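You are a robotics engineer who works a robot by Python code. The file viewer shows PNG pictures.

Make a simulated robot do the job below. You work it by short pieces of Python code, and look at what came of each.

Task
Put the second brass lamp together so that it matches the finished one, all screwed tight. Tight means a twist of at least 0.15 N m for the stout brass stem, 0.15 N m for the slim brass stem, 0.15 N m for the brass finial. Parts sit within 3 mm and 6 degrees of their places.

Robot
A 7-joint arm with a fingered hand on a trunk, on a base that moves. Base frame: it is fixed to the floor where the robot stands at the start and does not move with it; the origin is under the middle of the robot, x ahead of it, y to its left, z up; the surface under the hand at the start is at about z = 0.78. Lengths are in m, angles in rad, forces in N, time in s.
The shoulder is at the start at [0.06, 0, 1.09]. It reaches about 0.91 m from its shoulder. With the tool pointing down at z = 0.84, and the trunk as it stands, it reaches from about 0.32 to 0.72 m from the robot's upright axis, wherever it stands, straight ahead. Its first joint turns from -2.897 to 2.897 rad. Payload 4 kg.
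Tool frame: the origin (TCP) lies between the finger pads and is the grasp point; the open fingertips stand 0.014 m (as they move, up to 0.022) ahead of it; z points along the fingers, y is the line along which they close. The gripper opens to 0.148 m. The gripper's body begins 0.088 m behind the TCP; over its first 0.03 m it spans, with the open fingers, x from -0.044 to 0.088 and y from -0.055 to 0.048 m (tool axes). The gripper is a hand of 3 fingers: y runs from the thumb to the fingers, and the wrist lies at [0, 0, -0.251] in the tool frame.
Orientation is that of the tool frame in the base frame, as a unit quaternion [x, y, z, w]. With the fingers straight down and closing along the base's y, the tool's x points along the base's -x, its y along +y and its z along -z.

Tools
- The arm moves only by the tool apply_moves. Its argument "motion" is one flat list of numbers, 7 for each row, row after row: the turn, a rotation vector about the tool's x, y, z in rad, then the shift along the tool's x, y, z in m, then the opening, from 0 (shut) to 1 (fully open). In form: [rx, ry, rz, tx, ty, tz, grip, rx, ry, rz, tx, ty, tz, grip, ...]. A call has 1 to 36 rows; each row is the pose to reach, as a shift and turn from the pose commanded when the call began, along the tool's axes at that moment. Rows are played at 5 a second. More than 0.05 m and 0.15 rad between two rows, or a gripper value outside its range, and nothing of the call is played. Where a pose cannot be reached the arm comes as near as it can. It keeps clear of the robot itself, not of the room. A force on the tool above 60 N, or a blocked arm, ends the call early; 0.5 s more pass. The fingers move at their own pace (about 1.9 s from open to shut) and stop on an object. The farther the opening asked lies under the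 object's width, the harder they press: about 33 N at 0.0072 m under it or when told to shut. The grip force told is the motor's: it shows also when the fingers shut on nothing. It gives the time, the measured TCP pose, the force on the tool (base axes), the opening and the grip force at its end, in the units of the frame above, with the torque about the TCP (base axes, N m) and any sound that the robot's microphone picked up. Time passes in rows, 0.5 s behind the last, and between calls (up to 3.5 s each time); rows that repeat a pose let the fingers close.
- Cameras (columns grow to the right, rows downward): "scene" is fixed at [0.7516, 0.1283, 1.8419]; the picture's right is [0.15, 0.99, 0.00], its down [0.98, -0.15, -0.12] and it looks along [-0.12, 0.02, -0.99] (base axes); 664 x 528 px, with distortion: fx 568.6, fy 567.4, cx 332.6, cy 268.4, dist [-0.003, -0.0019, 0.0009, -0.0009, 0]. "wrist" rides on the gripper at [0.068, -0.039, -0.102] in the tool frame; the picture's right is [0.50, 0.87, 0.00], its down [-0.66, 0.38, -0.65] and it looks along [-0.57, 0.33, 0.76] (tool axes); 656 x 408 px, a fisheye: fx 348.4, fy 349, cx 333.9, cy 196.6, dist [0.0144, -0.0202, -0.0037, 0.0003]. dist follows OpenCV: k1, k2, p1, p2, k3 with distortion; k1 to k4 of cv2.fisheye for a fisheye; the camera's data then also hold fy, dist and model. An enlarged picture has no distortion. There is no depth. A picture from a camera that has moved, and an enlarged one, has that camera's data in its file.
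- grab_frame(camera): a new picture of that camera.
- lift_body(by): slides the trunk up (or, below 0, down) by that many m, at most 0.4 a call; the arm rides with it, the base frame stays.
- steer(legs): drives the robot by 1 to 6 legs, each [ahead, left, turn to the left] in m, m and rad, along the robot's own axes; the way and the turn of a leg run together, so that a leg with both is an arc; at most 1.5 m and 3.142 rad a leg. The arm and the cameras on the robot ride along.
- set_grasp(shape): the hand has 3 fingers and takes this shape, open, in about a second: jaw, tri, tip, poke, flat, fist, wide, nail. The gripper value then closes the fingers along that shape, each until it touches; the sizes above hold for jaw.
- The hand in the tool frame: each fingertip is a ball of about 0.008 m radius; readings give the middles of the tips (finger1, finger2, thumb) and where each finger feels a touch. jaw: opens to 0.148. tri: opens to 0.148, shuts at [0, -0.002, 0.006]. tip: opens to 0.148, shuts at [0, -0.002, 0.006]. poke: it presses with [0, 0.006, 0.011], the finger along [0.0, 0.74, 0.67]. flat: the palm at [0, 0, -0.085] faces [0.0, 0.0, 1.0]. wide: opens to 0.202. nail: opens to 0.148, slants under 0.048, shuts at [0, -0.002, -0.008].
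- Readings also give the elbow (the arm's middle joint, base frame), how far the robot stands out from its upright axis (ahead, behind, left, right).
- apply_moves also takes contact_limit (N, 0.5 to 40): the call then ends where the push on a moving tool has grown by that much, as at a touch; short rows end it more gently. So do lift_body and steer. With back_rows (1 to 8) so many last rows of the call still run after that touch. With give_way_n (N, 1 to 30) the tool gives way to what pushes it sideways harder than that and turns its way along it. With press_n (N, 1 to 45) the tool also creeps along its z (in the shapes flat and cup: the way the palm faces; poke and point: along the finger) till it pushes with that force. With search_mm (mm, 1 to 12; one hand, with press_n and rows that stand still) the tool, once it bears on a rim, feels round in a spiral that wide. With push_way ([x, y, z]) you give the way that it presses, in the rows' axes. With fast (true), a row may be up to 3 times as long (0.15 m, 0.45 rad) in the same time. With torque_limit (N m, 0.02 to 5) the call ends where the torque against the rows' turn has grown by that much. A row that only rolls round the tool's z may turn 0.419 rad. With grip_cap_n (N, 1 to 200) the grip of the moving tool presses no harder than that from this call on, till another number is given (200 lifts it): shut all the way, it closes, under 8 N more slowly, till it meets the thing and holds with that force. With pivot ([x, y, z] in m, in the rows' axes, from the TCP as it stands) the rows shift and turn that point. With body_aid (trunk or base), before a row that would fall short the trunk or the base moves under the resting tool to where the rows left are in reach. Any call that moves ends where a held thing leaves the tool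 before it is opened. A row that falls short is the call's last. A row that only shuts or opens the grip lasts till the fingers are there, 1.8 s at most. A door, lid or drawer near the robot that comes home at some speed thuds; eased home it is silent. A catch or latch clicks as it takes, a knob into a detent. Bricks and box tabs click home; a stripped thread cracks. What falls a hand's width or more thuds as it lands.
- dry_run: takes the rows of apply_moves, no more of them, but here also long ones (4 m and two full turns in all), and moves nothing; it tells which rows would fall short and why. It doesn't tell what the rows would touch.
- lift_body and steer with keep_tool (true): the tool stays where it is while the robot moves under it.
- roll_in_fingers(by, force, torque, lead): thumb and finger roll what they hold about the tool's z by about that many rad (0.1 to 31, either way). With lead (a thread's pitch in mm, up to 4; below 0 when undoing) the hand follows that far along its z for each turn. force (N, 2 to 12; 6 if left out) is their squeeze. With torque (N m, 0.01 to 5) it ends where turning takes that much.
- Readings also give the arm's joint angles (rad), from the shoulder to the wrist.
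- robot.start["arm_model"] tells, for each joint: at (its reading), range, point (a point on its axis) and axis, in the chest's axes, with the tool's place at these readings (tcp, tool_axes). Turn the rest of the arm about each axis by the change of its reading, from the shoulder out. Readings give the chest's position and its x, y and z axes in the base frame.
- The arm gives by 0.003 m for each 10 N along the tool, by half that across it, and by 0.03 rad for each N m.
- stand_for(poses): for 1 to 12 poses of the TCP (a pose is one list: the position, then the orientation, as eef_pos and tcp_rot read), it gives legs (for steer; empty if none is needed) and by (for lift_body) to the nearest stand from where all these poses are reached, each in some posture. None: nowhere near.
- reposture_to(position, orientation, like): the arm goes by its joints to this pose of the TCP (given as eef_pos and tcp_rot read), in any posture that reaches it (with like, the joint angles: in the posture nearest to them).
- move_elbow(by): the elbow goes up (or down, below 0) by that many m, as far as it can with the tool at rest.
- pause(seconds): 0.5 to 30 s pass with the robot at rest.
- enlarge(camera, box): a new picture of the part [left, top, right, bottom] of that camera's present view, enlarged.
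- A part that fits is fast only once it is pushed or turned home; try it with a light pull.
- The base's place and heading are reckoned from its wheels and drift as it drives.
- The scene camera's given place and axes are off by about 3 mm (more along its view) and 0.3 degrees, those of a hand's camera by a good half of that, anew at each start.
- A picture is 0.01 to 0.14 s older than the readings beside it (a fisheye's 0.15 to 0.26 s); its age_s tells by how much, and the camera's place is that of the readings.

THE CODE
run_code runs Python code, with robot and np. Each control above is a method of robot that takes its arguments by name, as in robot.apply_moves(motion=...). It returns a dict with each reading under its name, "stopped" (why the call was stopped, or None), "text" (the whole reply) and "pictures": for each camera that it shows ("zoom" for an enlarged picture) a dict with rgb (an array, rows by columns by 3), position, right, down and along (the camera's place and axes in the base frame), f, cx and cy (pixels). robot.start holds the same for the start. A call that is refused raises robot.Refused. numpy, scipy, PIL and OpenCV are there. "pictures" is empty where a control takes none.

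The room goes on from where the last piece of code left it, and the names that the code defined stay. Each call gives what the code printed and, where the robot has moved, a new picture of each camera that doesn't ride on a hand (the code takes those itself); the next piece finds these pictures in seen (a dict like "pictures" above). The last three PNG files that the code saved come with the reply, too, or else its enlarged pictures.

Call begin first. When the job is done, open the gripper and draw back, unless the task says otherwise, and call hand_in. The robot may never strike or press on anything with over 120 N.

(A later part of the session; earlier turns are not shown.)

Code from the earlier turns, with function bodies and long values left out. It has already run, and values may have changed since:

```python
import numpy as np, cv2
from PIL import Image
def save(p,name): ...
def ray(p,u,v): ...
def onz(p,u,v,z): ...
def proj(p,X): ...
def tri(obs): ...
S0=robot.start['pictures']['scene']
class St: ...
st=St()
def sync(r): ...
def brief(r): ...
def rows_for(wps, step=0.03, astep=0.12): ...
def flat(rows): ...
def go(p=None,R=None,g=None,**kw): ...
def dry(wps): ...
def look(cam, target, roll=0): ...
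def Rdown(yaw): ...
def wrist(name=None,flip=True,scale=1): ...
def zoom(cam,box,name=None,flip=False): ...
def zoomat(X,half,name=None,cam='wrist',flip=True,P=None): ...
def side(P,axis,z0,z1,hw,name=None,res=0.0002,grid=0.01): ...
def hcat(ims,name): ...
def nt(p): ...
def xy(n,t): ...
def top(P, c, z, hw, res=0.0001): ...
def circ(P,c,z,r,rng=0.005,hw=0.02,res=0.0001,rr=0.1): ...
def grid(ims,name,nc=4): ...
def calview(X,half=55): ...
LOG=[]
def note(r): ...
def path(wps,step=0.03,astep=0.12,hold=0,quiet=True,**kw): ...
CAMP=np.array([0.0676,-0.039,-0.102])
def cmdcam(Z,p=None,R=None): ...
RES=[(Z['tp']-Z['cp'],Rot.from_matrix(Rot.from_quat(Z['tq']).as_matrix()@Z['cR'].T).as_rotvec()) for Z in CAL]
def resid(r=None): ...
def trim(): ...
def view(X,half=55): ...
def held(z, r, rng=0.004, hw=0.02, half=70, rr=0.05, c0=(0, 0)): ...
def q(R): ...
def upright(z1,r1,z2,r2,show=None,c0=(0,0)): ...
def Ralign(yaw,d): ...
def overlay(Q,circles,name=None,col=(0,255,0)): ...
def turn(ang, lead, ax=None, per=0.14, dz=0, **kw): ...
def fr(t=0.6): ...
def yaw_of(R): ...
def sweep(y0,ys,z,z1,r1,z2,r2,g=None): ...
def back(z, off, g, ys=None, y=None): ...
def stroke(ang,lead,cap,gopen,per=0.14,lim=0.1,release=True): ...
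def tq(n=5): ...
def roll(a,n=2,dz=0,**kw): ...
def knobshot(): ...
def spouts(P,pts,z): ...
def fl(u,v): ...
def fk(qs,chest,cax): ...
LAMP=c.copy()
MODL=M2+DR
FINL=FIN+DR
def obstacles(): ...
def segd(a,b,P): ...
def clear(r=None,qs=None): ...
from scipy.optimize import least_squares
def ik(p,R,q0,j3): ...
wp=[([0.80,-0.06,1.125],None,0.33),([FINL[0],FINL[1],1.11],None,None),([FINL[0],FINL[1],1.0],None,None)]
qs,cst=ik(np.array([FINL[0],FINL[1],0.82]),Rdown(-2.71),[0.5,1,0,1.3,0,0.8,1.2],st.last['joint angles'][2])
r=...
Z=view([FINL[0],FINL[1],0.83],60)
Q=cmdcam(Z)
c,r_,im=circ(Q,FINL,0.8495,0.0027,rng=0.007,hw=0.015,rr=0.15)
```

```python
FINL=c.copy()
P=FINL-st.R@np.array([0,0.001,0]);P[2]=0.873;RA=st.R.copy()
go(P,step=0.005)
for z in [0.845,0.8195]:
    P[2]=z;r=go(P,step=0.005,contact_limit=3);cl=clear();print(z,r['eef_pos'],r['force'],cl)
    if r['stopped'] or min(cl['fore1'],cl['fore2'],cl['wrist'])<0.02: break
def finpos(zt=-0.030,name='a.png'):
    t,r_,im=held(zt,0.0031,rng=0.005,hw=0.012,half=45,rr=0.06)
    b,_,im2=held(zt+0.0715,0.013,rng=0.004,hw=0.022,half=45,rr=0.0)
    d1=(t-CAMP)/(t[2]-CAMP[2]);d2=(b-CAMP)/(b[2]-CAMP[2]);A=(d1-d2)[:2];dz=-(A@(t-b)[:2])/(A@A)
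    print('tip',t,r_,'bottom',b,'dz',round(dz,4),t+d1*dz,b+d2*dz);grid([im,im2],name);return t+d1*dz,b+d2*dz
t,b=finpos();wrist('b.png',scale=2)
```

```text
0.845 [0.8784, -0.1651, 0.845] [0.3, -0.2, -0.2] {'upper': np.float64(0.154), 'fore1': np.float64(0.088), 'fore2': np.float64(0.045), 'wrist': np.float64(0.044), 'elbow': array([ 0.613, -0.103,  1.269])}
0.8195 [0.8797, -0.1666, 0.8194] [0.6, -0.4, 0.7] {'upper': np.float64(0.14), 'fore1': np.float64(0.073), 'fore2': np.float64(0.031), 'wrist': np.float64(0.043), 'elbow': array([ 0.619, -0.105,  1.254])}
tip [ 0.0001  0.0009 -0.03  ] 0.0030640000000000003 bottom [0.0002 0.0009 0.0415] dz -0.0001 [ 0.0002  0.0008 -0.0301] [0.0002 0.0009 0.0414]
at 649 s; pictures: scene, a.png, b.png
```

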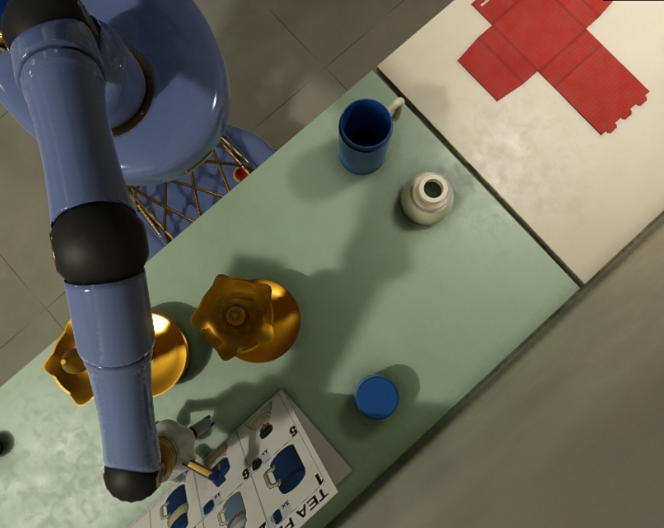

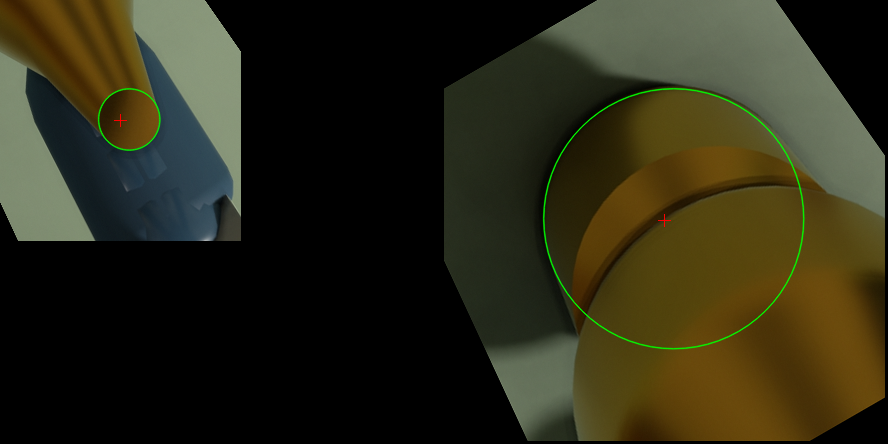

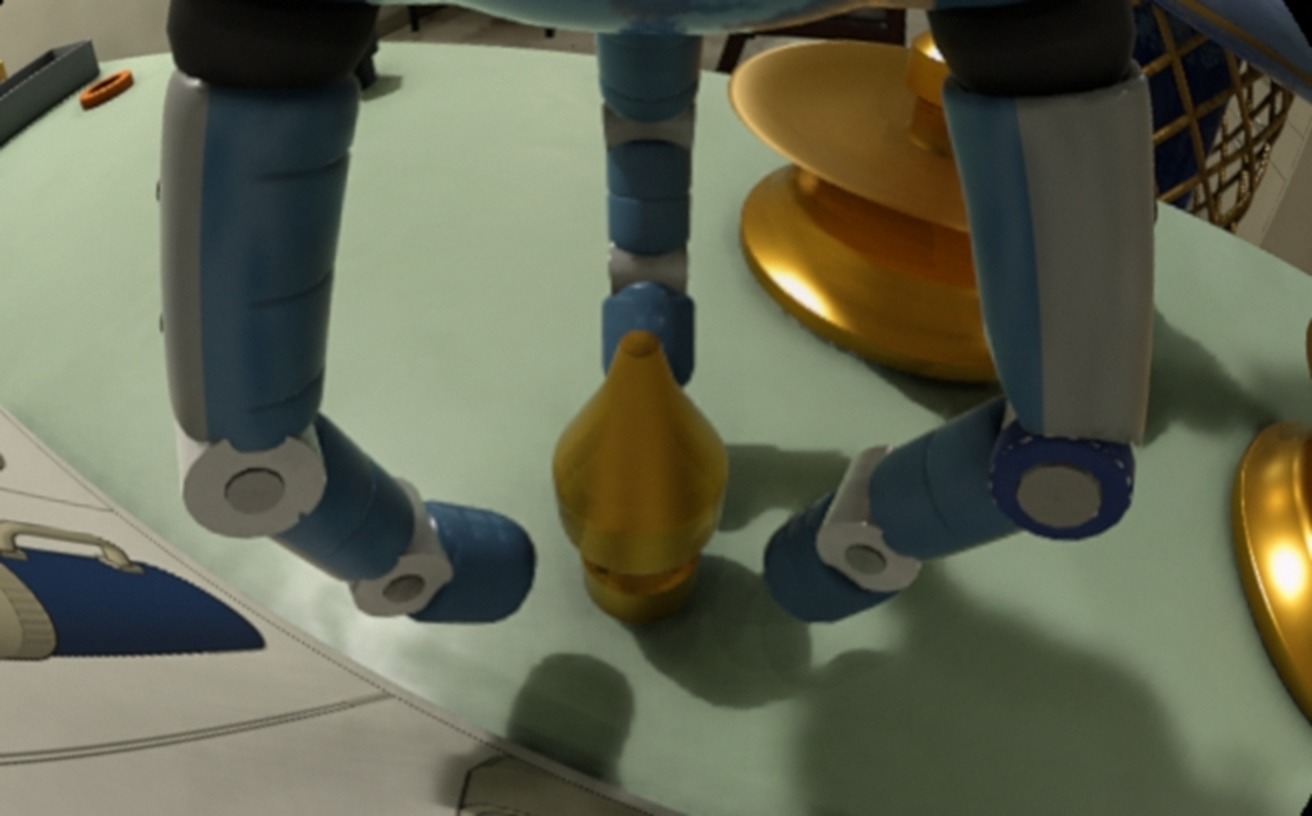

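```python
go(g=0.27,hold=1)
r=go(g=0.0,hold=4,grip_cap_n=12);print(r['grip_width'],r['grasp_force'],r.get('touch'),r['force'])
go(st.p+[0,0,0.015],step=0.005)
r=fr(1);print(r.get('touch'));t,b=finpos()
if r['mean force'][2]<-1.2:
    for z in [0.90,1.0,1.15]:
        r=go([st.p[0],st.p[1],z],step=0.015);print(z,r['force'],clear())
    t,b=finpos()
wrist('b.png',scale=2)
```

```text
0.0282 8.9 [[0.0139, 0.0093, 0.006], [-0.0134, 0.0079, 0.0057], [-0.0002, -0.0144, 0.0046]] [0.9, -1.0, -0.2]
t 654.6 F [-0.23, -0.02, -2.74] T [0.0, 0.01, 0.01] pos [0.8793, -0.1678, 0.8331] cmdz 0.8345 j7 0.84 grip 12.3 0.0283
[[0.0142, 0.0077, 0.0063], [-0.0142, 0.0082, 0.0065], [0.0, -0.0149, 0.0051]]
tip [-0.0003  0.0005 -0.03  ] 0.0030640000000000003 bottom [-0.0003  0.0004  0.0415] dz -0.0001 [-0.0003  0.0004 -0.0301] [-0.0003  0.0004  0.0414]
0.9 [0.0, 0.3, -2.7] {'upper': np.float64(0.184), 'fore1': np.float64(0.12), 'fore2': np.float64(0.077), 'wrist': np.float64(0.043), 'elbow': array([ 0.598, -0.1  ,  1.3  ])}
1.0 [0.5, 0.6, -3.2] {'upper': np.float64(0.225), 'fore1': np.float64(0.176), 'fore2': np.float64(0.135), 'wrist': np.float64(0.049), 'elbow': array([ 0.573, -0.105,  1.341])}
1.15 [0.5, 0.6, -2.3] {'upper': np.float64(0.241), 'fore1': np.float64(0.234), 'fore2': np.float64(0.232), 'wrist': np.float64(0.14), 'elbow': array([ 0.56 , -0.126,  1.364])}
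tip [-0.0039  0.0026 -0.03  ] 0.003264000000000001 bottom [-0.0005  0.0006  0.0415] dz -0.0065 [ 0.0026 -0.0012 -0.0365] [ 0.0026 -0.0012  0.035 ]
at 662 s; pictures: scene, a.png, b.png
```

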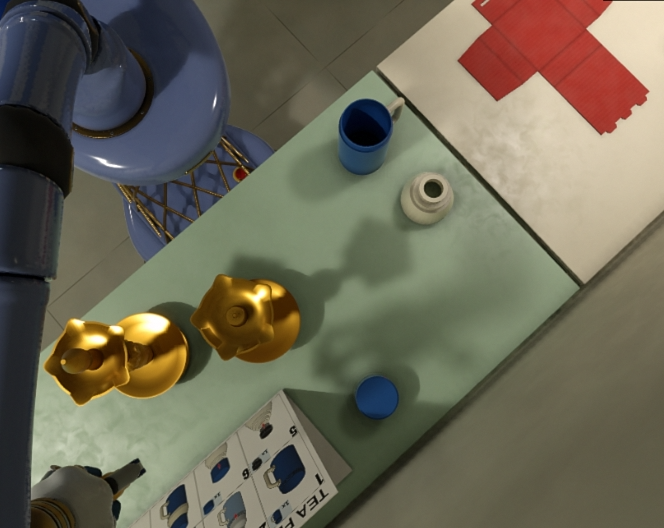

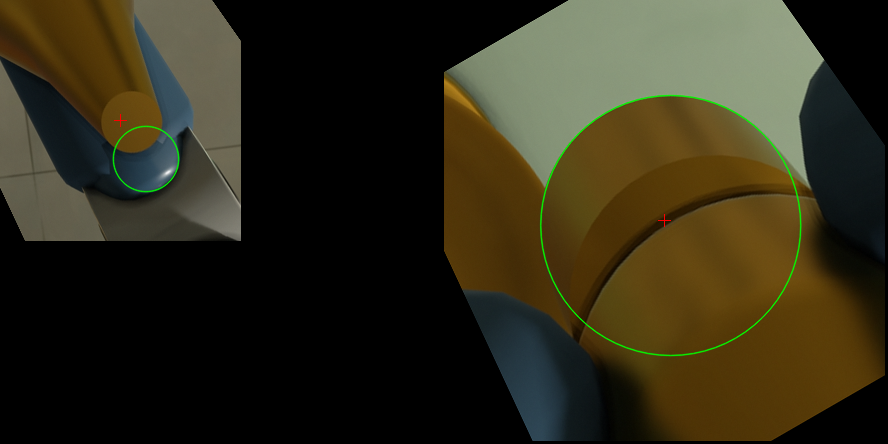

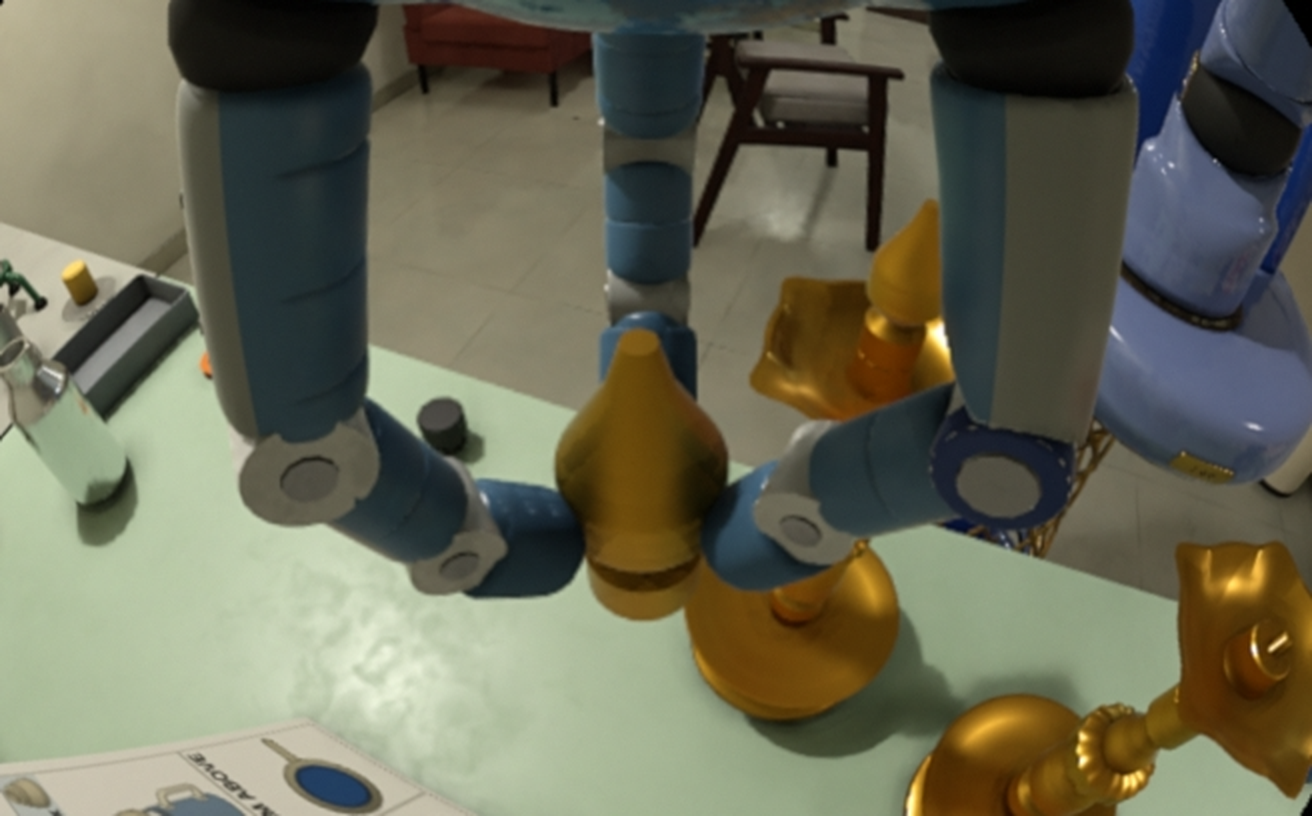

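```python
bt=np.array([-0.0004,0.0006,0.0415])
go([0.80,-0.06,1.16],step=0.02)
go([LAMP[0],LAMP[1],1.16],Rdown(-1.0),step=0.02)
YS=1.36
R=Rdown(YS);P=LAMP+[0,0,0.043]-R@bt
dry([(P,R,None)])
go(P,R,quiet=False);st.yaw=YS
Z=view(LAMP+[0,0,0.028],45);Q=cmdcam(Z)
c1,r_,im=circ(Q,LAMP,1.0745,0.002,rng=0.003,hw=0.012,rr=0.04,res=0.00005);print('stud',c1,r_)
c2,r_,im2=circ(Q,LAMP,1.0745+0.043,0.013,rng=0.003,hw=0.022,rr=0.0);print('bottom',c2,r_)
grid([im,im2],'a.png');overlay(Q,[(c2,0.013),([*c2[:2],1.0745],0.002)],'b.png');print(RES[-1])
```

```text
every row is in reach
fingertips at the last pose, as now bent (base frame): [[0.689, -0.025, 1.153], [0.697, 0.012, 1.153], [0.723, -0.013, 1.154]]
time_s: 671.8 | stopped: None | eef_pos: [0.7031, -0.0074, 1.159] | tcp_rot: [-0.628, 0.778, -0.001, 0.001] | force: [1.2, -0.1, -2.6] | torque: [0.0, 0.0, 0.0] | grip_width: 0.0272 | grasp_force: 12.1 | joint angles: [0.14, 0.229, -0.024, 1.628, 0.005, 1.285, -2.538]
stud [ 0.702  -0.0093  1.0745] 0.0020700000000000007
bottom [ 0.7042 -0.0087  1.1175] 0.013000000000000001
(array([-0.0014,  0.0019,  0.    ]), array([-0.0003, -0.0028, -0.0046]))
at 672 s; pictures: scene, a.png, b.png
```

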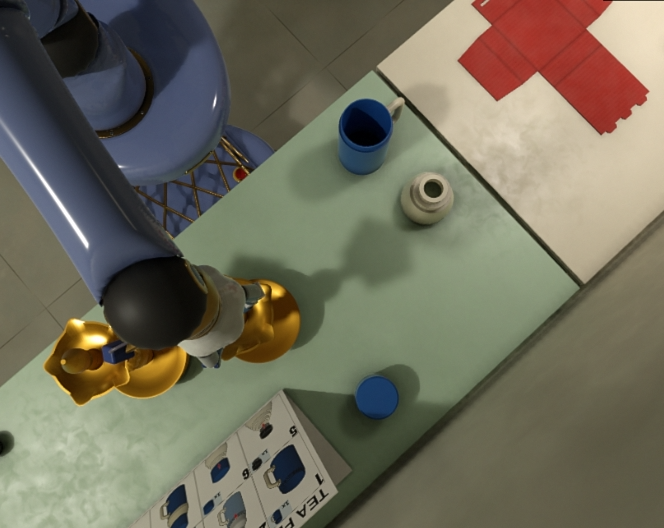

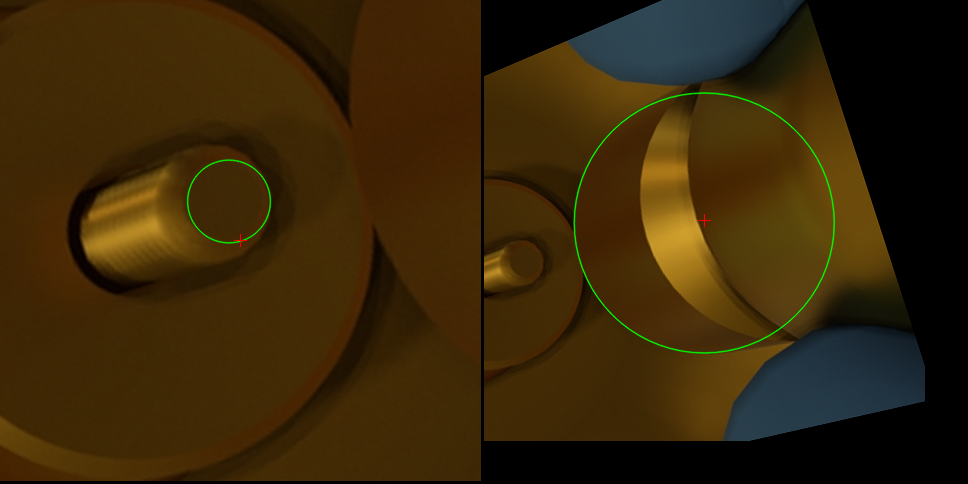

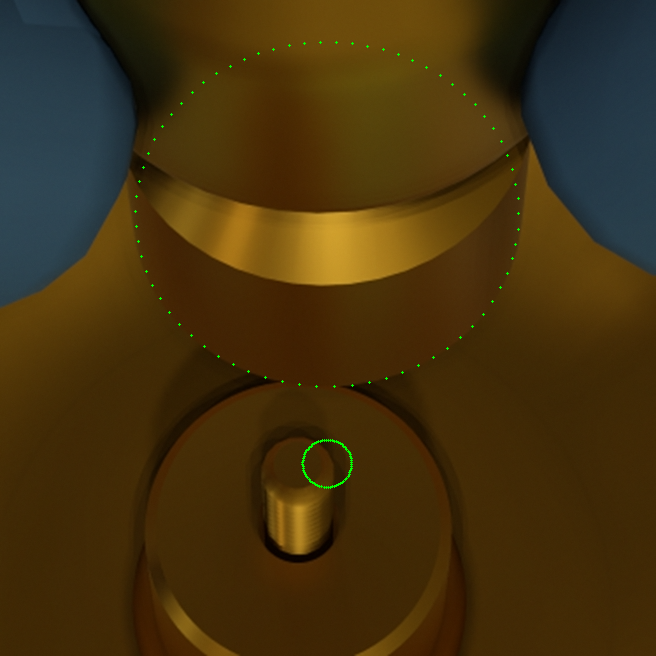

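```python
for k in range(3):
    e=c1-c2;e[2]=0
    if np.linalg.norm(e)<0.0004:break
    go(st.p+e*0.9,hold=2)
    Z=view(LAMP+[0,0,0.028],45);Q=cmdcam(Z)
    c1,r_,im=circ(Q,c1,1.0745,0.002,rng=0.0015,hw=0.012,rr=0.04,res=0.00005)
    c2,r_,im2=circ(Q,st.p+st.R@bt,1.0745+0.043,0.013,rng=0.002,hw=0.022,rr=0.0);print('stud',c1,'bottom',c2)
overlay(Q,[(c2,0.013),([*c2[:2],1.0745],0.002)],'a.png')
P=st.p.copy();RA=st.R.copy()
if np.linalg.norm((c1-c2)[:2])<0.0008:
    go([P[0],P[1],1.124],step=0.008,quiet=False)
    r=go([P[0],P[1],1.106],step=0.001,contact_limit=3)
    st.p[:2]=P[:2];st.R=RA
    fr();t,b=finpos(name='c.png')
wrist('b.png',scale=2)
```

```text
stud [ 0.7019 -0.0093  1.0745] bottom [ 0.7023 -0.0092  1.1175]
time_s: 675.0 | stopped: None | eef_pos: [0.7027, -0.0087, 1.1247] | tcp_rot: [-0.627, 0.779, 0.0, 0.0] | force: [-0.6, -0.4, -2.9] | torque: [0.0, -0.02, -0.01] | grip_width: 0.0277 | grasp_force: 12.2 | joint angles: [0.141, 0.244, -0.021, 1.714, 0.005, 1.182, -2.534]
!! 679.0 stopped in row 17: the force on the tool changed by as much as was asked; the commanded pose now lies on the row's line, as far along as the tool got ["stopped in row 17: the force on the tool changed by as much as was asked; the commanded pose now lies on the row's line, as far along as the tool got"]
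resync 0.0032724109100032515
time_s: 679.0 | stopped: stopped in row 17: the force on the tool changed by as much as was asked; the commanded pose now lies on the row's line, as far along as the tool got | eef_pos: [0.7011, -0.0091, 1.1089] | tcp_rot: [-0.627, 0.779, 0.0, 0.0] | force: [0.0, 2.0, -5.1] | torque: [0.01, 0.03, 0.01] | grip_width: 0.0279 | grasp_force: 11.9 | joint angles: [0.143, 0.26, -0.019, 1.747, 0.005, 1.134, -2.534]
t 679.5 F [-0.51, 2.33, -4.66] T [-0.04, -0.01, -0.02] pos [0.701, -0.0091, 1.109] cmdz 1.1089 j7 -2.534 grip 12.6 0.0276
tip [-0.0003  0.     -0.03  ] 0.003014 bottom [ 0.0008 -0.0003  0.0415] dz -0.002 [ 0.0016 -0.0011 -0.032 ] [ 0.0017 -0.0009  0.0395]
at 681 s; pictures: scene, a.png, c.png, b.png
```

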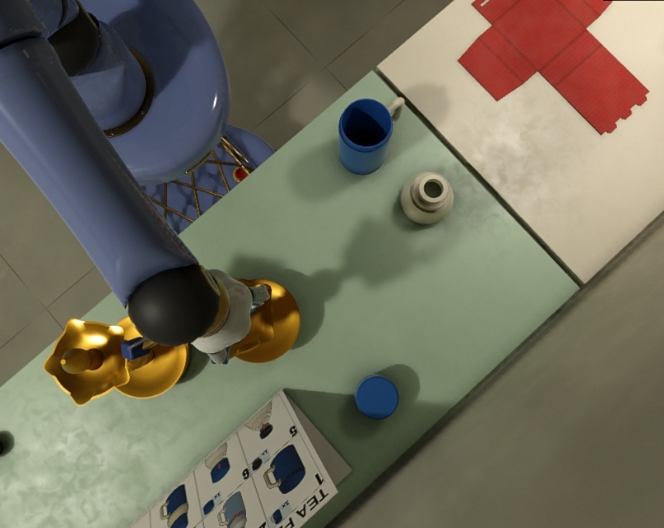

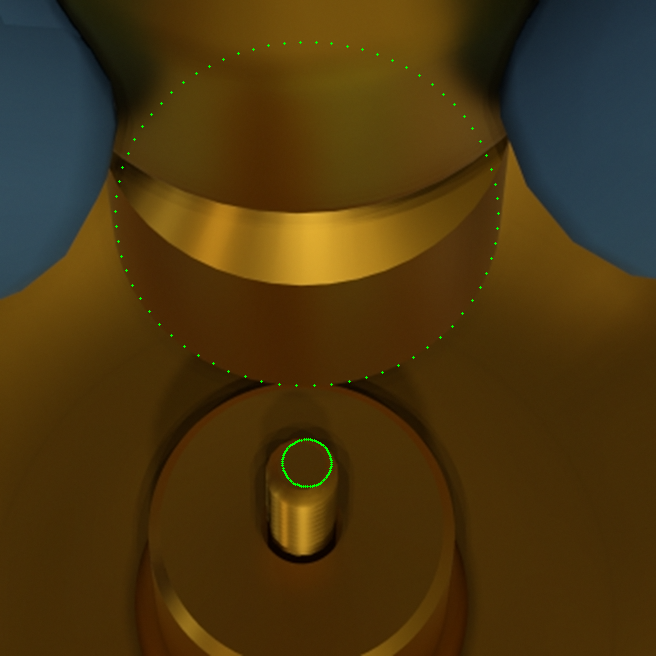

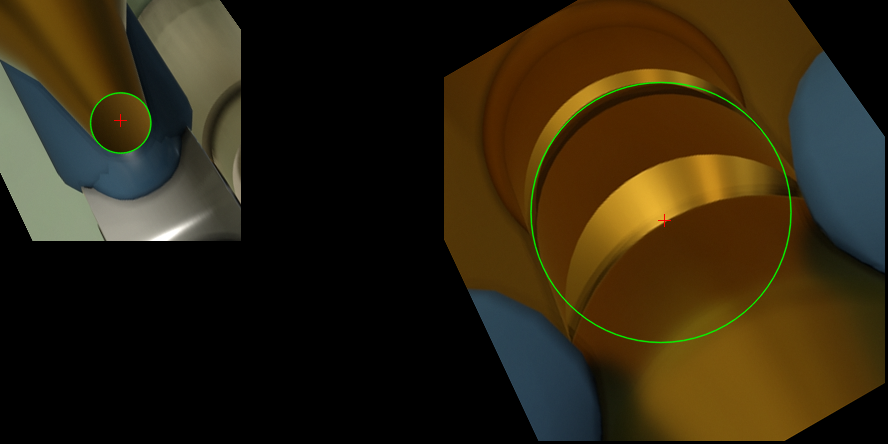

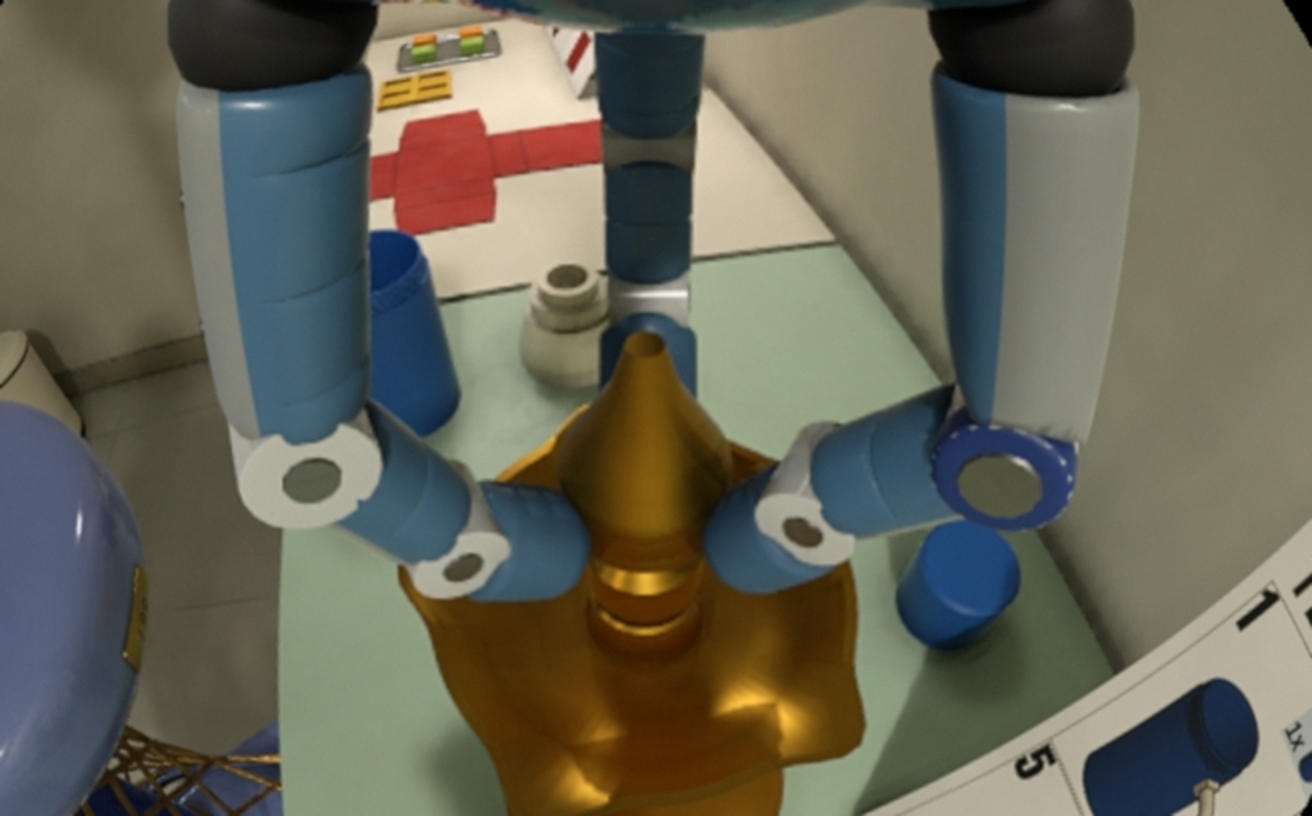

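```python
AX=np.array([0.7028,-0.0092])
go(st.p+[0,0,-0.0015],step=0.001);fr()
for k in range(4):
    r=turn(1.35,0.001,per=0.1,torque_limit=0.1);st.yaw-=1.35;fr()
    if r['stopped']:break
if not r['stopped']:
    go(st.p+[0,0,0.0025],step=0.001,hold=1);fr()
    go(st.p+[0,0,-0.0018],step=0.001,hold=1);fr()
t,r_,im=held(-0.030,0.0031,rng=0.002,hw=0.012,half=45,rr=0.03);print(t,st.p+st.R@t,clear())
wrist('b.png',scale=2)
```

```text
t 681.8 F [-1.99, 2.84, -0.83] T [-0.01, 0.08, -0.04] pos [0.7016, -0.0092, 1.1087] cmdz 1.1074 j7 -2.536 grip 11.8 0.0273
t 685.6 F [-0.92, -0.01, 0.58] T [-0.01, 0.03, 0.04] pos [0.7009, -0.0075, 1.107] cmdz 1.1072 j7 -1.234 grip 11.7 0.0278
t 689.3 F [-2.91, -0.38, -1.95] T [0.0, 0.04, 0.05] pos [0.7002, -0.008, 1.108] cmdz 1.1070 j7 0.072 grip 12.4 0.0282
t 693.2 F [-2.97, 2.03, -0.34] T [0.02, 0.01, -0.01] pos [0.7004, -0.008, 1.1077] cmdz 1.1068 j7 1.347 grip 12.1 0.0282
t 697.1 F [-2.27, 4.25, 0.05] T [0.01, 0.06, 0.04] pos [0.7015, -0.0081, 1.1084] cmdz 1.1065 j7 2.616 grip 12.0 0.0274
t 699.0 F [-0.89, 2.46, -4.17] T [0.03, 0.06, 0.0] pos [0.7024, -0.0066, 1.1083] cmdz 1.1090 j7 2.62 grip 11.7 0.0271
t 700.7 F [-1.94, 3.08, -0.63] T [0.01, 0.01, -0.01] pos [0.7026, -0.0066, 1.108] cmdz 1.1072 j7 2.616 grip 11.3 0.0275
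[-0.0007  0.0002 -0.03  ] [ 0.7024 -0.0093  1.1372] {'upper': np.float64(0.317), 'fore1': np.float64(0.354), 'fore2': np.float64(0.241), 'wrist': np.float64(0.081), 'elbow': array([ 0.395, -0.064,  1.453])}
at 701 s; pictures: scene, b.png
```

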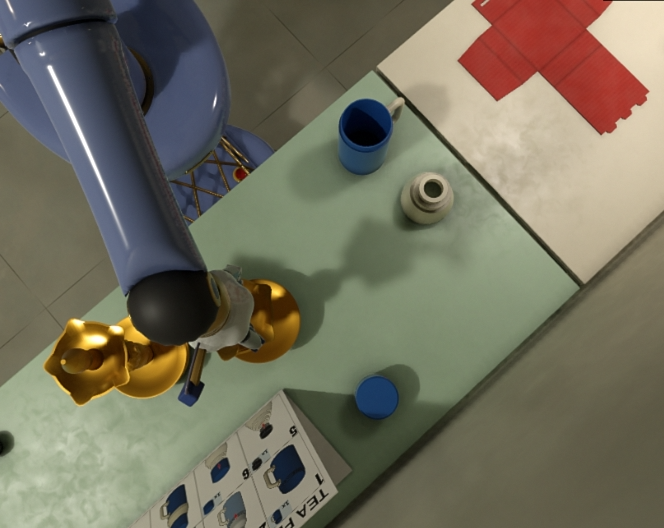

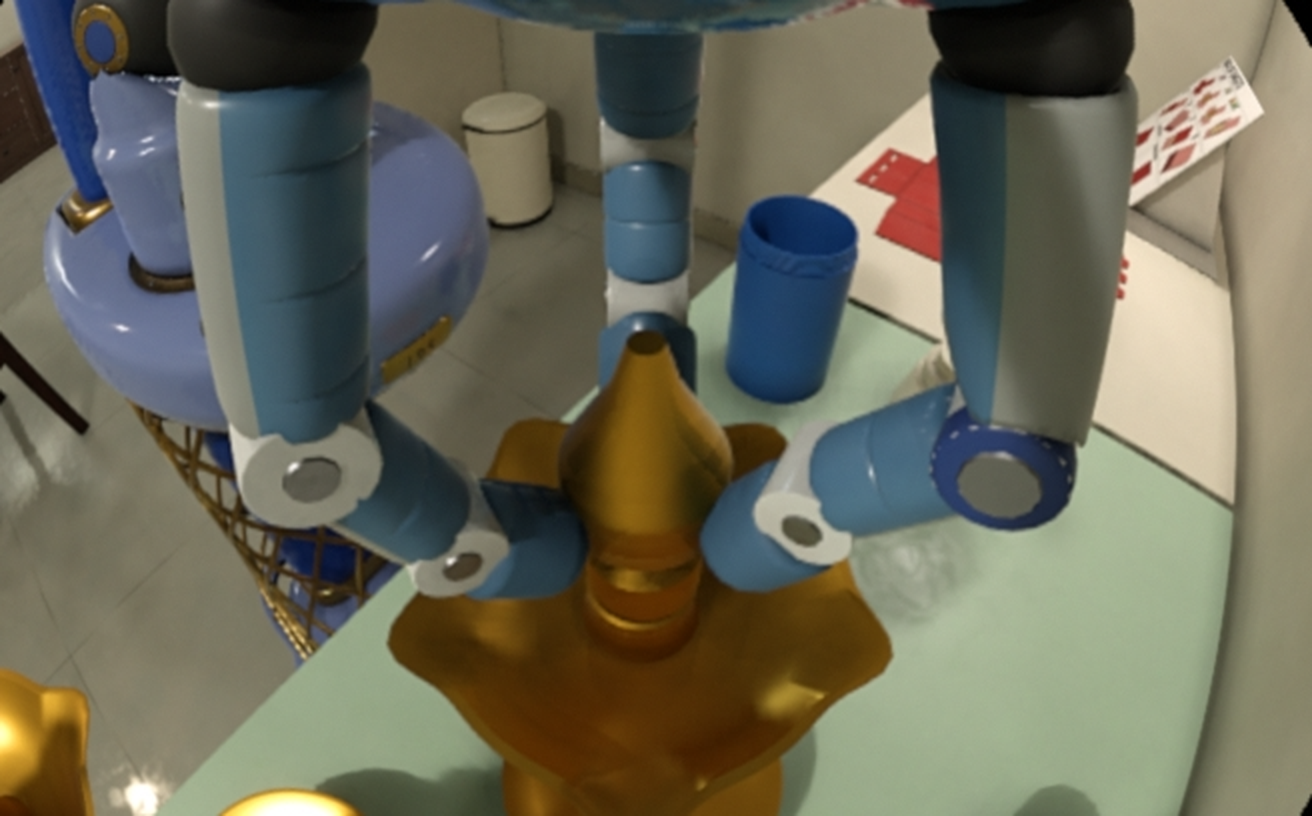

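```python
AX=np.array([0.7022,-0.0086])
go(g=0.3,hold=1);z=1.1078
for k in range(6):
    back(z,(0,0.0005),0.3)
    t,r_,im=held(-0.030,0.0031,rng=0.002,hw=0.012,half=45,rr=0.03);print('tip',t,st.p+st.R@t)
    r,d=stroke(5.4,0.001,9,0.3,per=0.08,lim=0.1);z-=0.001*d/2/np.pi
    if r['stopped']:break
wrist('b.png',scale=2)
```

```text
tip [-0.0006 -0.0001 -0.03  ] [ 0.7029 -0.0082  1.1378]
t 708.8 F [-0.18, 0.0, 0.42] T [-0.01, 0.0, 0.0] pos [0.7014, -0.0078, 1.1064] cmdz 1.1078 j7 -2.531 grip 9.5 0.0272
turned 5.4
t 723.9 F [-1.1, -1.89, -0.03] T [0.0, 0.0, 0.03] pos [0.7013, -0.0074, 1.1073] cmdz 1.1069 j7 2.627 grip 9.0 0.0278
tip [ 0.0001  0.0002 -0.03  ] [ 0.7025 -0.0088  1.1369]
t 732.2 F [-0.55, 0.74, 0.27] T [0.01, 0.01, 0.01] pos [0.7015, -0.009, 1.106] cmdz 1.1069 j7 -2.531 grip 6.1 0.0277
turned 5.4
t 747.0 F [-0.15, -0.11, 0.47] T [0.01, 0.04, -0.01] pos [0.7021, -0.0064, 1.1052] cmdz 1.1061 j7 2.625 grip 6.1 0.0271
tip [ 0.0005 -0.0001 -0.03  ] [ 0.7027 -0.0092  1.1361]
t 754.5 F [-0.23, 0.3, 0.13] T [0.03, 0.0, 0.01] pos [0.7018, -0.0087, 1.1061] cmdz 1.1061 j7 -2.532 grip 9.3 0.0288
turned 5.4
t 769.2 F [-2.97, 0.25, 0.33] T [-0.02, 0.01, 0.06] pos [0.7022, -0.0069, 1.1044] cmdz 1.1052 j7 2.627 grip 9.1 0.0281
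tip [-0.0004  0.0006 -0.03  ] [ 0.7022 -0.0082  1.1352]
t 777.0 F [-0.74, -0.49, 0.13] T [-0.01, 0.0, 0.02] pos [0.7024, -0.0092, 1.1053] cmdz 1.1052 j7 -2.532 grip 8.5 0.0262
!! 790.4 stopped in row 25: the torque grew by the amount asked; the commanded pose is now the measured one ['stopped in row 25: the torque grew by the amount asked; the commanded pose is now the measured one']
resync 0.0020450956390648542
time_s: 790.4 | stopped: stopped in row 25: the torque grew by the amount asked; the commanded pose is now the measured one | eef_pos: [0.7014, -0.0071, 1.1032] | tcp_rot: [0.992, -0.129, 0.0, -0.001] | force: [1.0, 0.1, 1.5] | torque: [-0.01, 0.0, 0.08] | grip_width: 0.0262 | grasp_force: 8.6 | joint angles: [-0.398, 0.326, -0.681, 1.751, 0.225, 1.143, 2.035]
turned 4.76
t 790.9 F [0.77, 0.77, 1.17] T [-0.04, 0.0, 0.1] pos [0.7014, -0.0071, 1.1031] cmdz 1.1032 j7 2.035 grip 9.2 0.0264
at 791 s; pictures: scene, b.png
```

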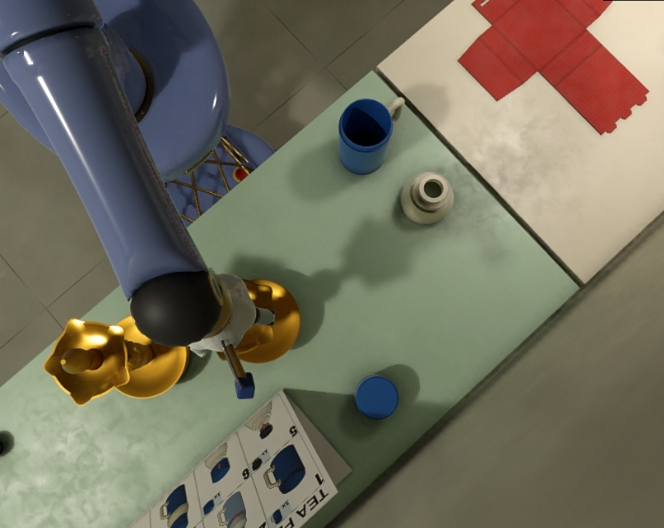

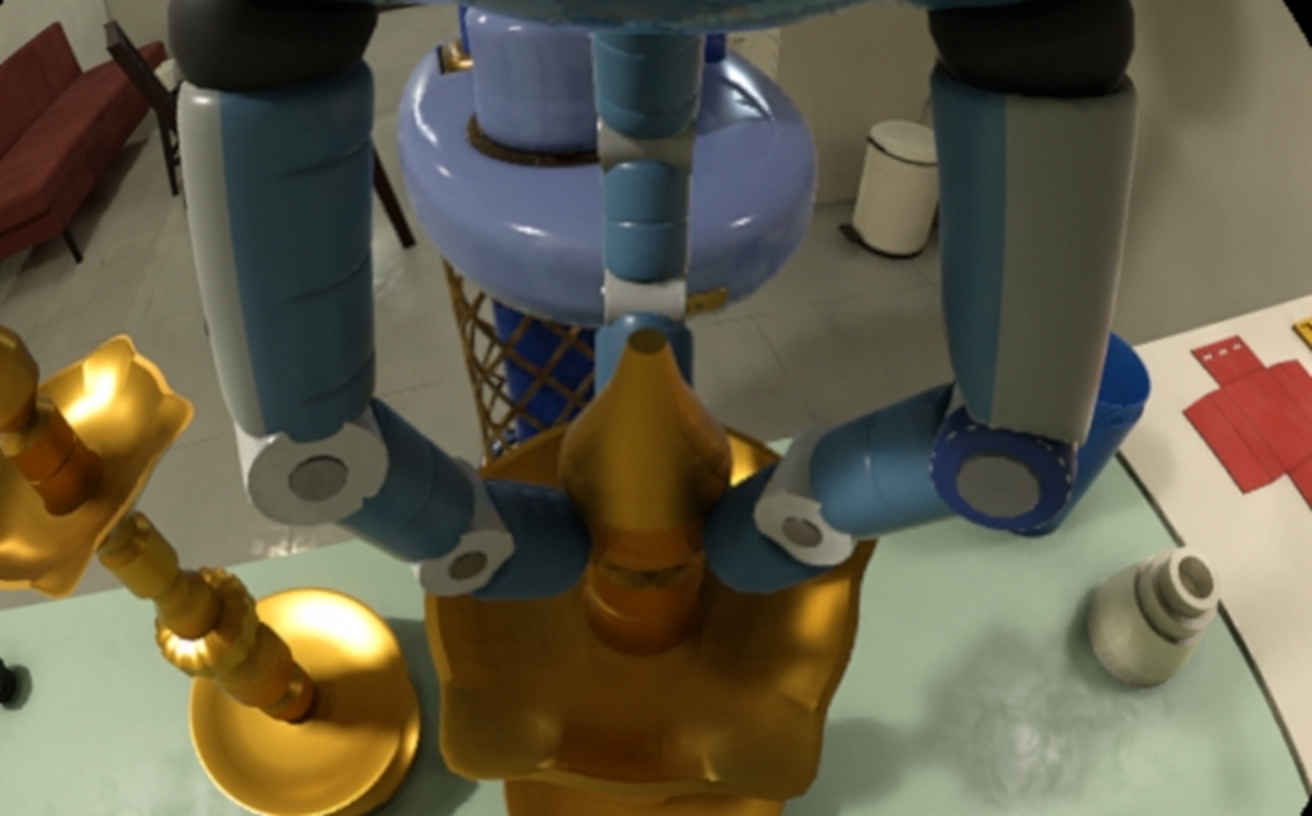

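```python
go(g=0.0,hold=3,grip_cap_n=22)
T,F,r=tq();print(T,F,r['grasp_force'],r['touch'])
tot=0
for k in range(18):
    r=roll(0.04);tot+=0.04
    T,F,r=tq(5);print(round(tot,2),T,F,r['grasp_force'],r['joint angles'][6])
    if T[2]>0.24 or r['joint angles'][6]>2.85:break
T,F,r=tq(8);print(T,F)
wrist('b.png',scale=2)
```

```text
[-0.03   0.016  0.146] [ 1.458  0.69  -0.166] 21.7 [[0.0135, 0.008, 0.0058], [-0.0148, 0.0097, 0.0057], [-0.0006, -0.0138, 0.0051]]
0.04 [-0.014 -0.014  0.144] [ 2.664  1.55  -0.044] 21.8 2.075
0.08 [-0.014 -0.024  0.134] [2.202 0.99  0.072] 22.3 2.105
0.12 [-0.018 -0.002  0.146] [-0.696 -0.684 -0.156] 22.0 2.143
0.16 [-0.026 -0.02   0.162] [ 2.17  -1.272 -0.004] 21.5 2.185
0.2 [ 0.008 -0.022  0.17 ] [ 2.224 -1.354  0.12 ] 22.0 2.224
0.24 [ 0.002 -0.022  0.17 ] [ 1.67  -1.748 -2.352] 21.8 2.262
0.28 [ 0.006 -0.016  0.19 ] [-0.418 -1.228 -0.088] 21.5 2.297
0.32 [-0.02  -0.026  0.202] [-1.1   -2.844 -0.026] 22.0 2.334
0.36 [ 0.    -0.028  0.19 ] [-0.32  -1.192 -0.13 ] 22.4 2.37
0.4 [-0.004 -0.056  0.22 ] [-0.246 -0.766  0.058] 21.7 2.407
0.44 [-0.012 -0.04   0.228] [-0.304 -2.73   0.142] 22.2 2.445
0.48 [-0.046 -0.054  0.234] [-0.486 -2.832 -0.178] 21.6 2.478
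0.52 [ 0.018 -0.064  0.202] [ 1.82  -2.604  0.122] 21.9 2.522
0.56 [-0.02  -0.054  0.176] [ 1.602 -3.066  0.004] 22.2 2.557
0.6 [-0.032 -0.006  0.176] [ 0.048 -3.458 -0.046] 21.5 2.595
0.64 [-0.038 -0.016  0.238] [-0.186 -0.928  0.032] 22.0 2.627
0.68 [-0.022 -0.016  0.256] [-1.398 -2.34   0.084] 22.2 2.663
[-0.0262 -0.04    0.255 ] [-1.3613 -2.6037  0.0125]
at 855 s; pictures: scene, b.png
```

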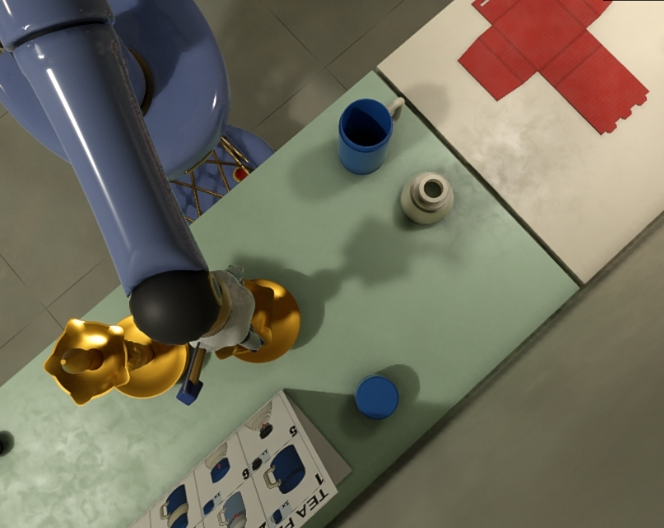

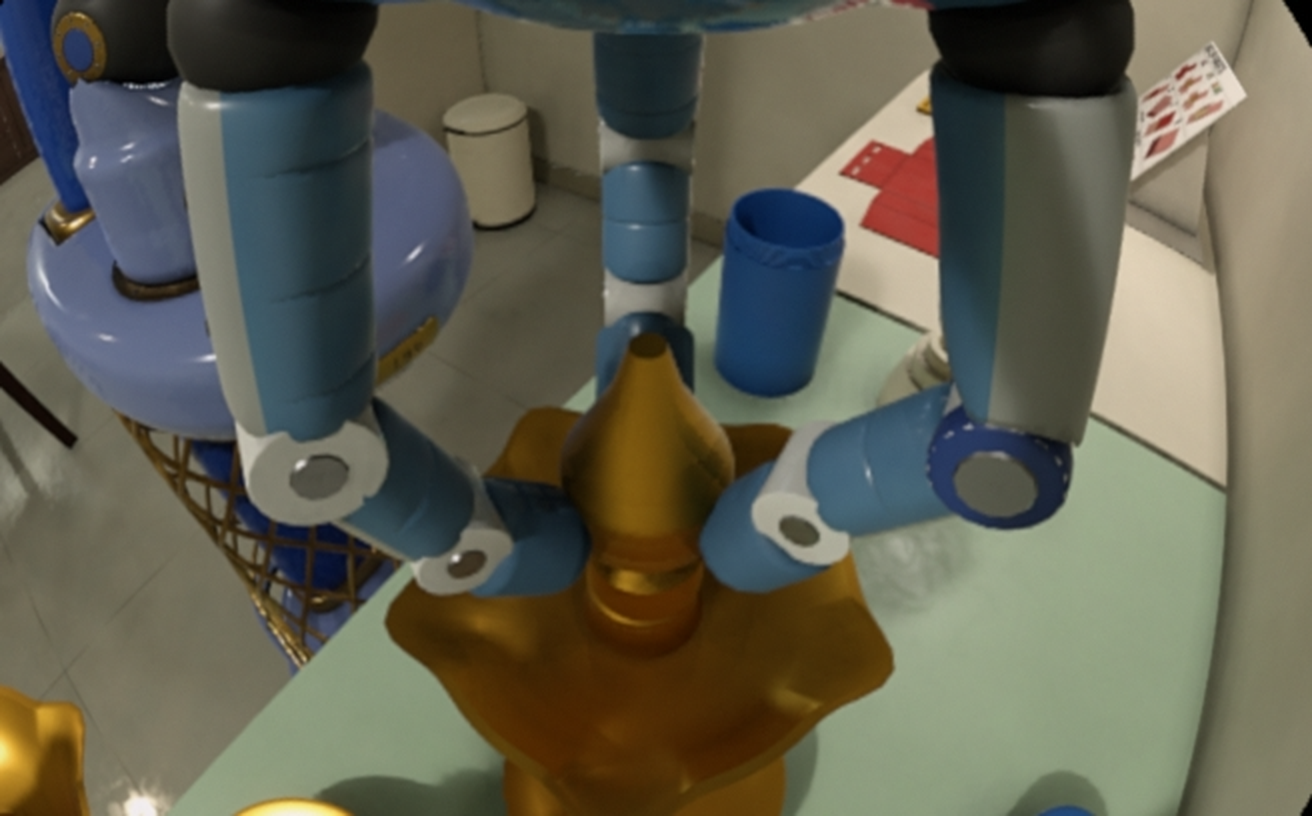

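```python
go(g=0.45,hold=3)
go(st.p+[0,0,0.07],step=0.015)
print([l for t in LOG for l in t.split('\n') if 'sound' in l.lower() or 'crack' in l.lower() or 'thud' in l.lower()])
go([0.66,0.13,1.18],Rdown(-3.0),g=1.0)
go([0.66,0.15,1.16],Rdown(-1.6))
p,R=look([0.50,0.26,1.03],[0.735,-0.10,0.97])
print(p)
r=dry([([0.60,0.18,1.12],R,None),(p,R,None)])
print(st.last['joint angles'])
```

```text
[]
[0.5688 0.1546 1.0046]
every row is in reach
fingertips at the last pose, as now bent (base frame): [[0.615, 0.216, 0.974], [0.606, 0.1, 1.055], [0.496, 0.139, 0.974]]
[-0.387, 0.391, -0.279, 1.408, 0.108, 1.356, 0.688]
at 864 s; pictures: scene
```

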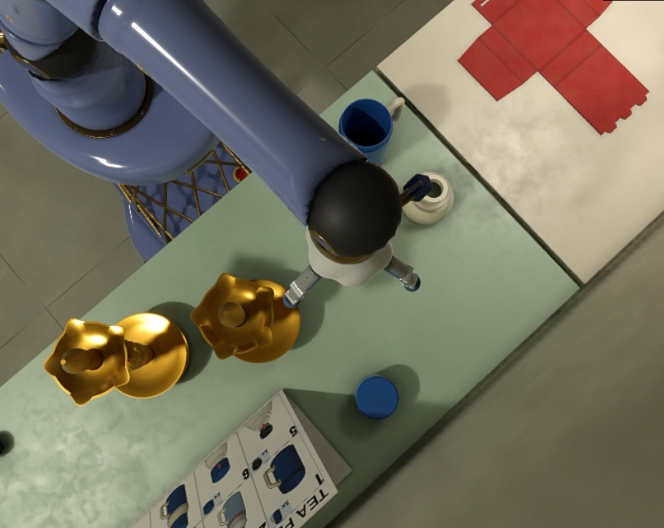

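```python
go([0.64,0.16,1.19],Rdown(-0.4))
r=robot.steer(legs=[[-0.28,0,0]]);note(r);sync(r);RES.clear();print(r['robot x, y, heading'])
p,R=look([0.36,-0.16,0.975],[0.715,-0.11,0.965])
wp=[([0.42,-0.12,1.12],R,None),(p,R,None)]
r=dry(wp)
if 'every row' in r['text']:
    path(wp,quiet=False);print(clear())
    Wz=wrist('a.png',scale=2)
```

```text
[0.0179, -0.3524, 0.56]
every row is in reach
fingertips at the last pose, as now bent (base frame): [[0.452, -0.076, 0.93], [0.545, -0.135, 1.02], [0.472, -0.216, 0.929]]
time_s: 871.9 | stopped: None | eef_pos: [0.4851, -0.1399, 0.9654] | tcp_rot: [0.177, 0.898, 0.133, 0.38] | force: [-0.3, -0.7, 0.9] | torque: [-0.01, 0.01, -0.01] | grip_width: 0.1474 | grasp_force: 0.0 | joint angles: [-0.002, 0.415, 0.024, 2.484, -2.553, 0.623, 1.904]
{'upper': np.float64(0.524), 'fore1': np.float64(0.448), 'fore2': np.float64(0.333), 'wrist': np.float64(0.213), 'elbow': array([ 0.209, -0.231,  1.441])}
at 872 s; pictures: scene, a.png
```

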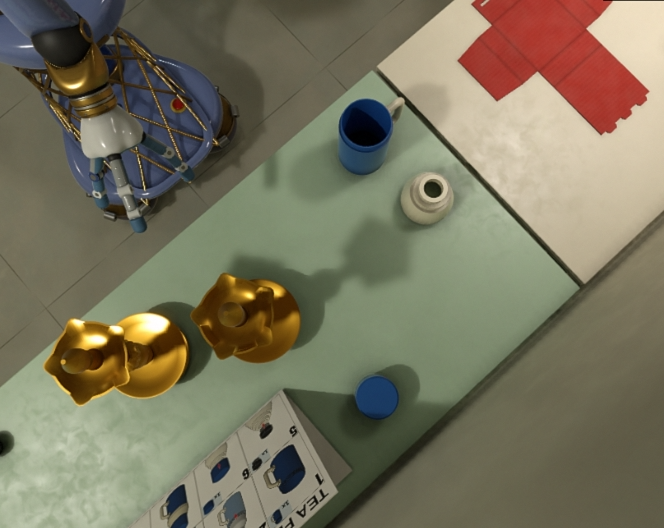

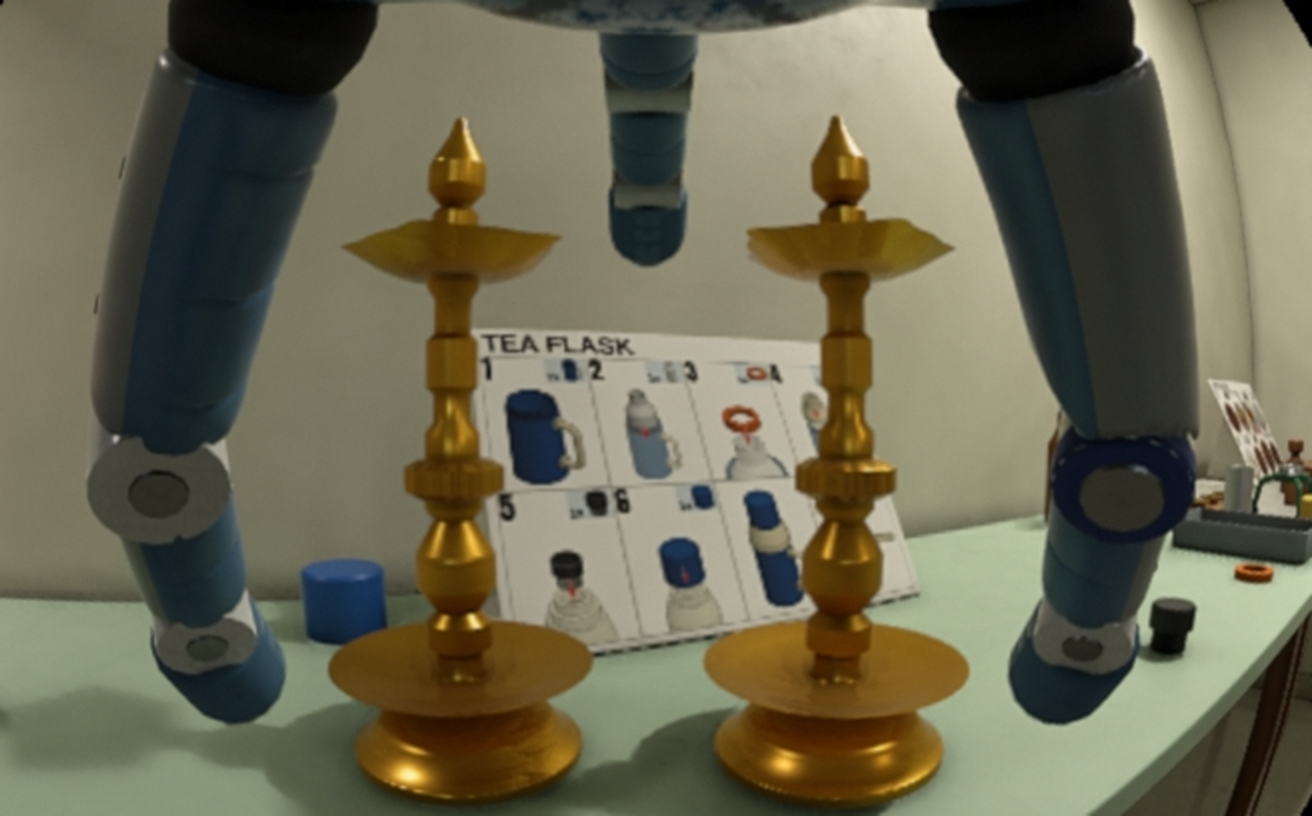

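```python
axs=[]
for uv,ref in ((fl(461,119),LAMP),(fl(837,117),MODL)):
    o,d=ray(Wz,*uv)
    # common distance scale from the two lamps' known spacing
    axs.append((o,d))
def f(x):
    A=axs[0][0]+x[0]*axs[0][1];B=axs[1][0]+x[1]*axs[1][1]
    v=B-A;ref=np.array([0.7287-0.6993,-0.2031-0.003])
    return v[:2]-ref
s=least_squares(f,[0.4,0.4]);A=axs[0][0]+s.x[0]*axs[0][1];B=axs[1][0]+s.x[1]*axs[1][1];print(A,B)
cols=[]
for X in (A,B):
    parts=[]
    for z0,z1 in ((1.02,1.145),(0.90,1.02),(0.80,0.90)):
        Z=zoomat([X[0],X[1],(z0+z1)/2],72)
        parts.append(side(Z,X,z0,z1,0.04,res=0.0003))
    cols.append(np.vstack(parts))
hcat(cols,'a.png')
Se=zoom('scene',[30,250,320,430],'b.png')
S=robot.grab_frame(camera='scene')['pictures']['scene']
Image.fromarray(np.clip(2*np.abs(S['rgb'].astype(int)-S0['rgb'].astype(int)),0,255).astype(np.uint8)).save('c.png')
```

```text
[ 0.6984 -0.011   1.1342] [ 0.7278 -0.2171  1.136 ]
at 872 s; pictures: a.png, b.png, c.png
```

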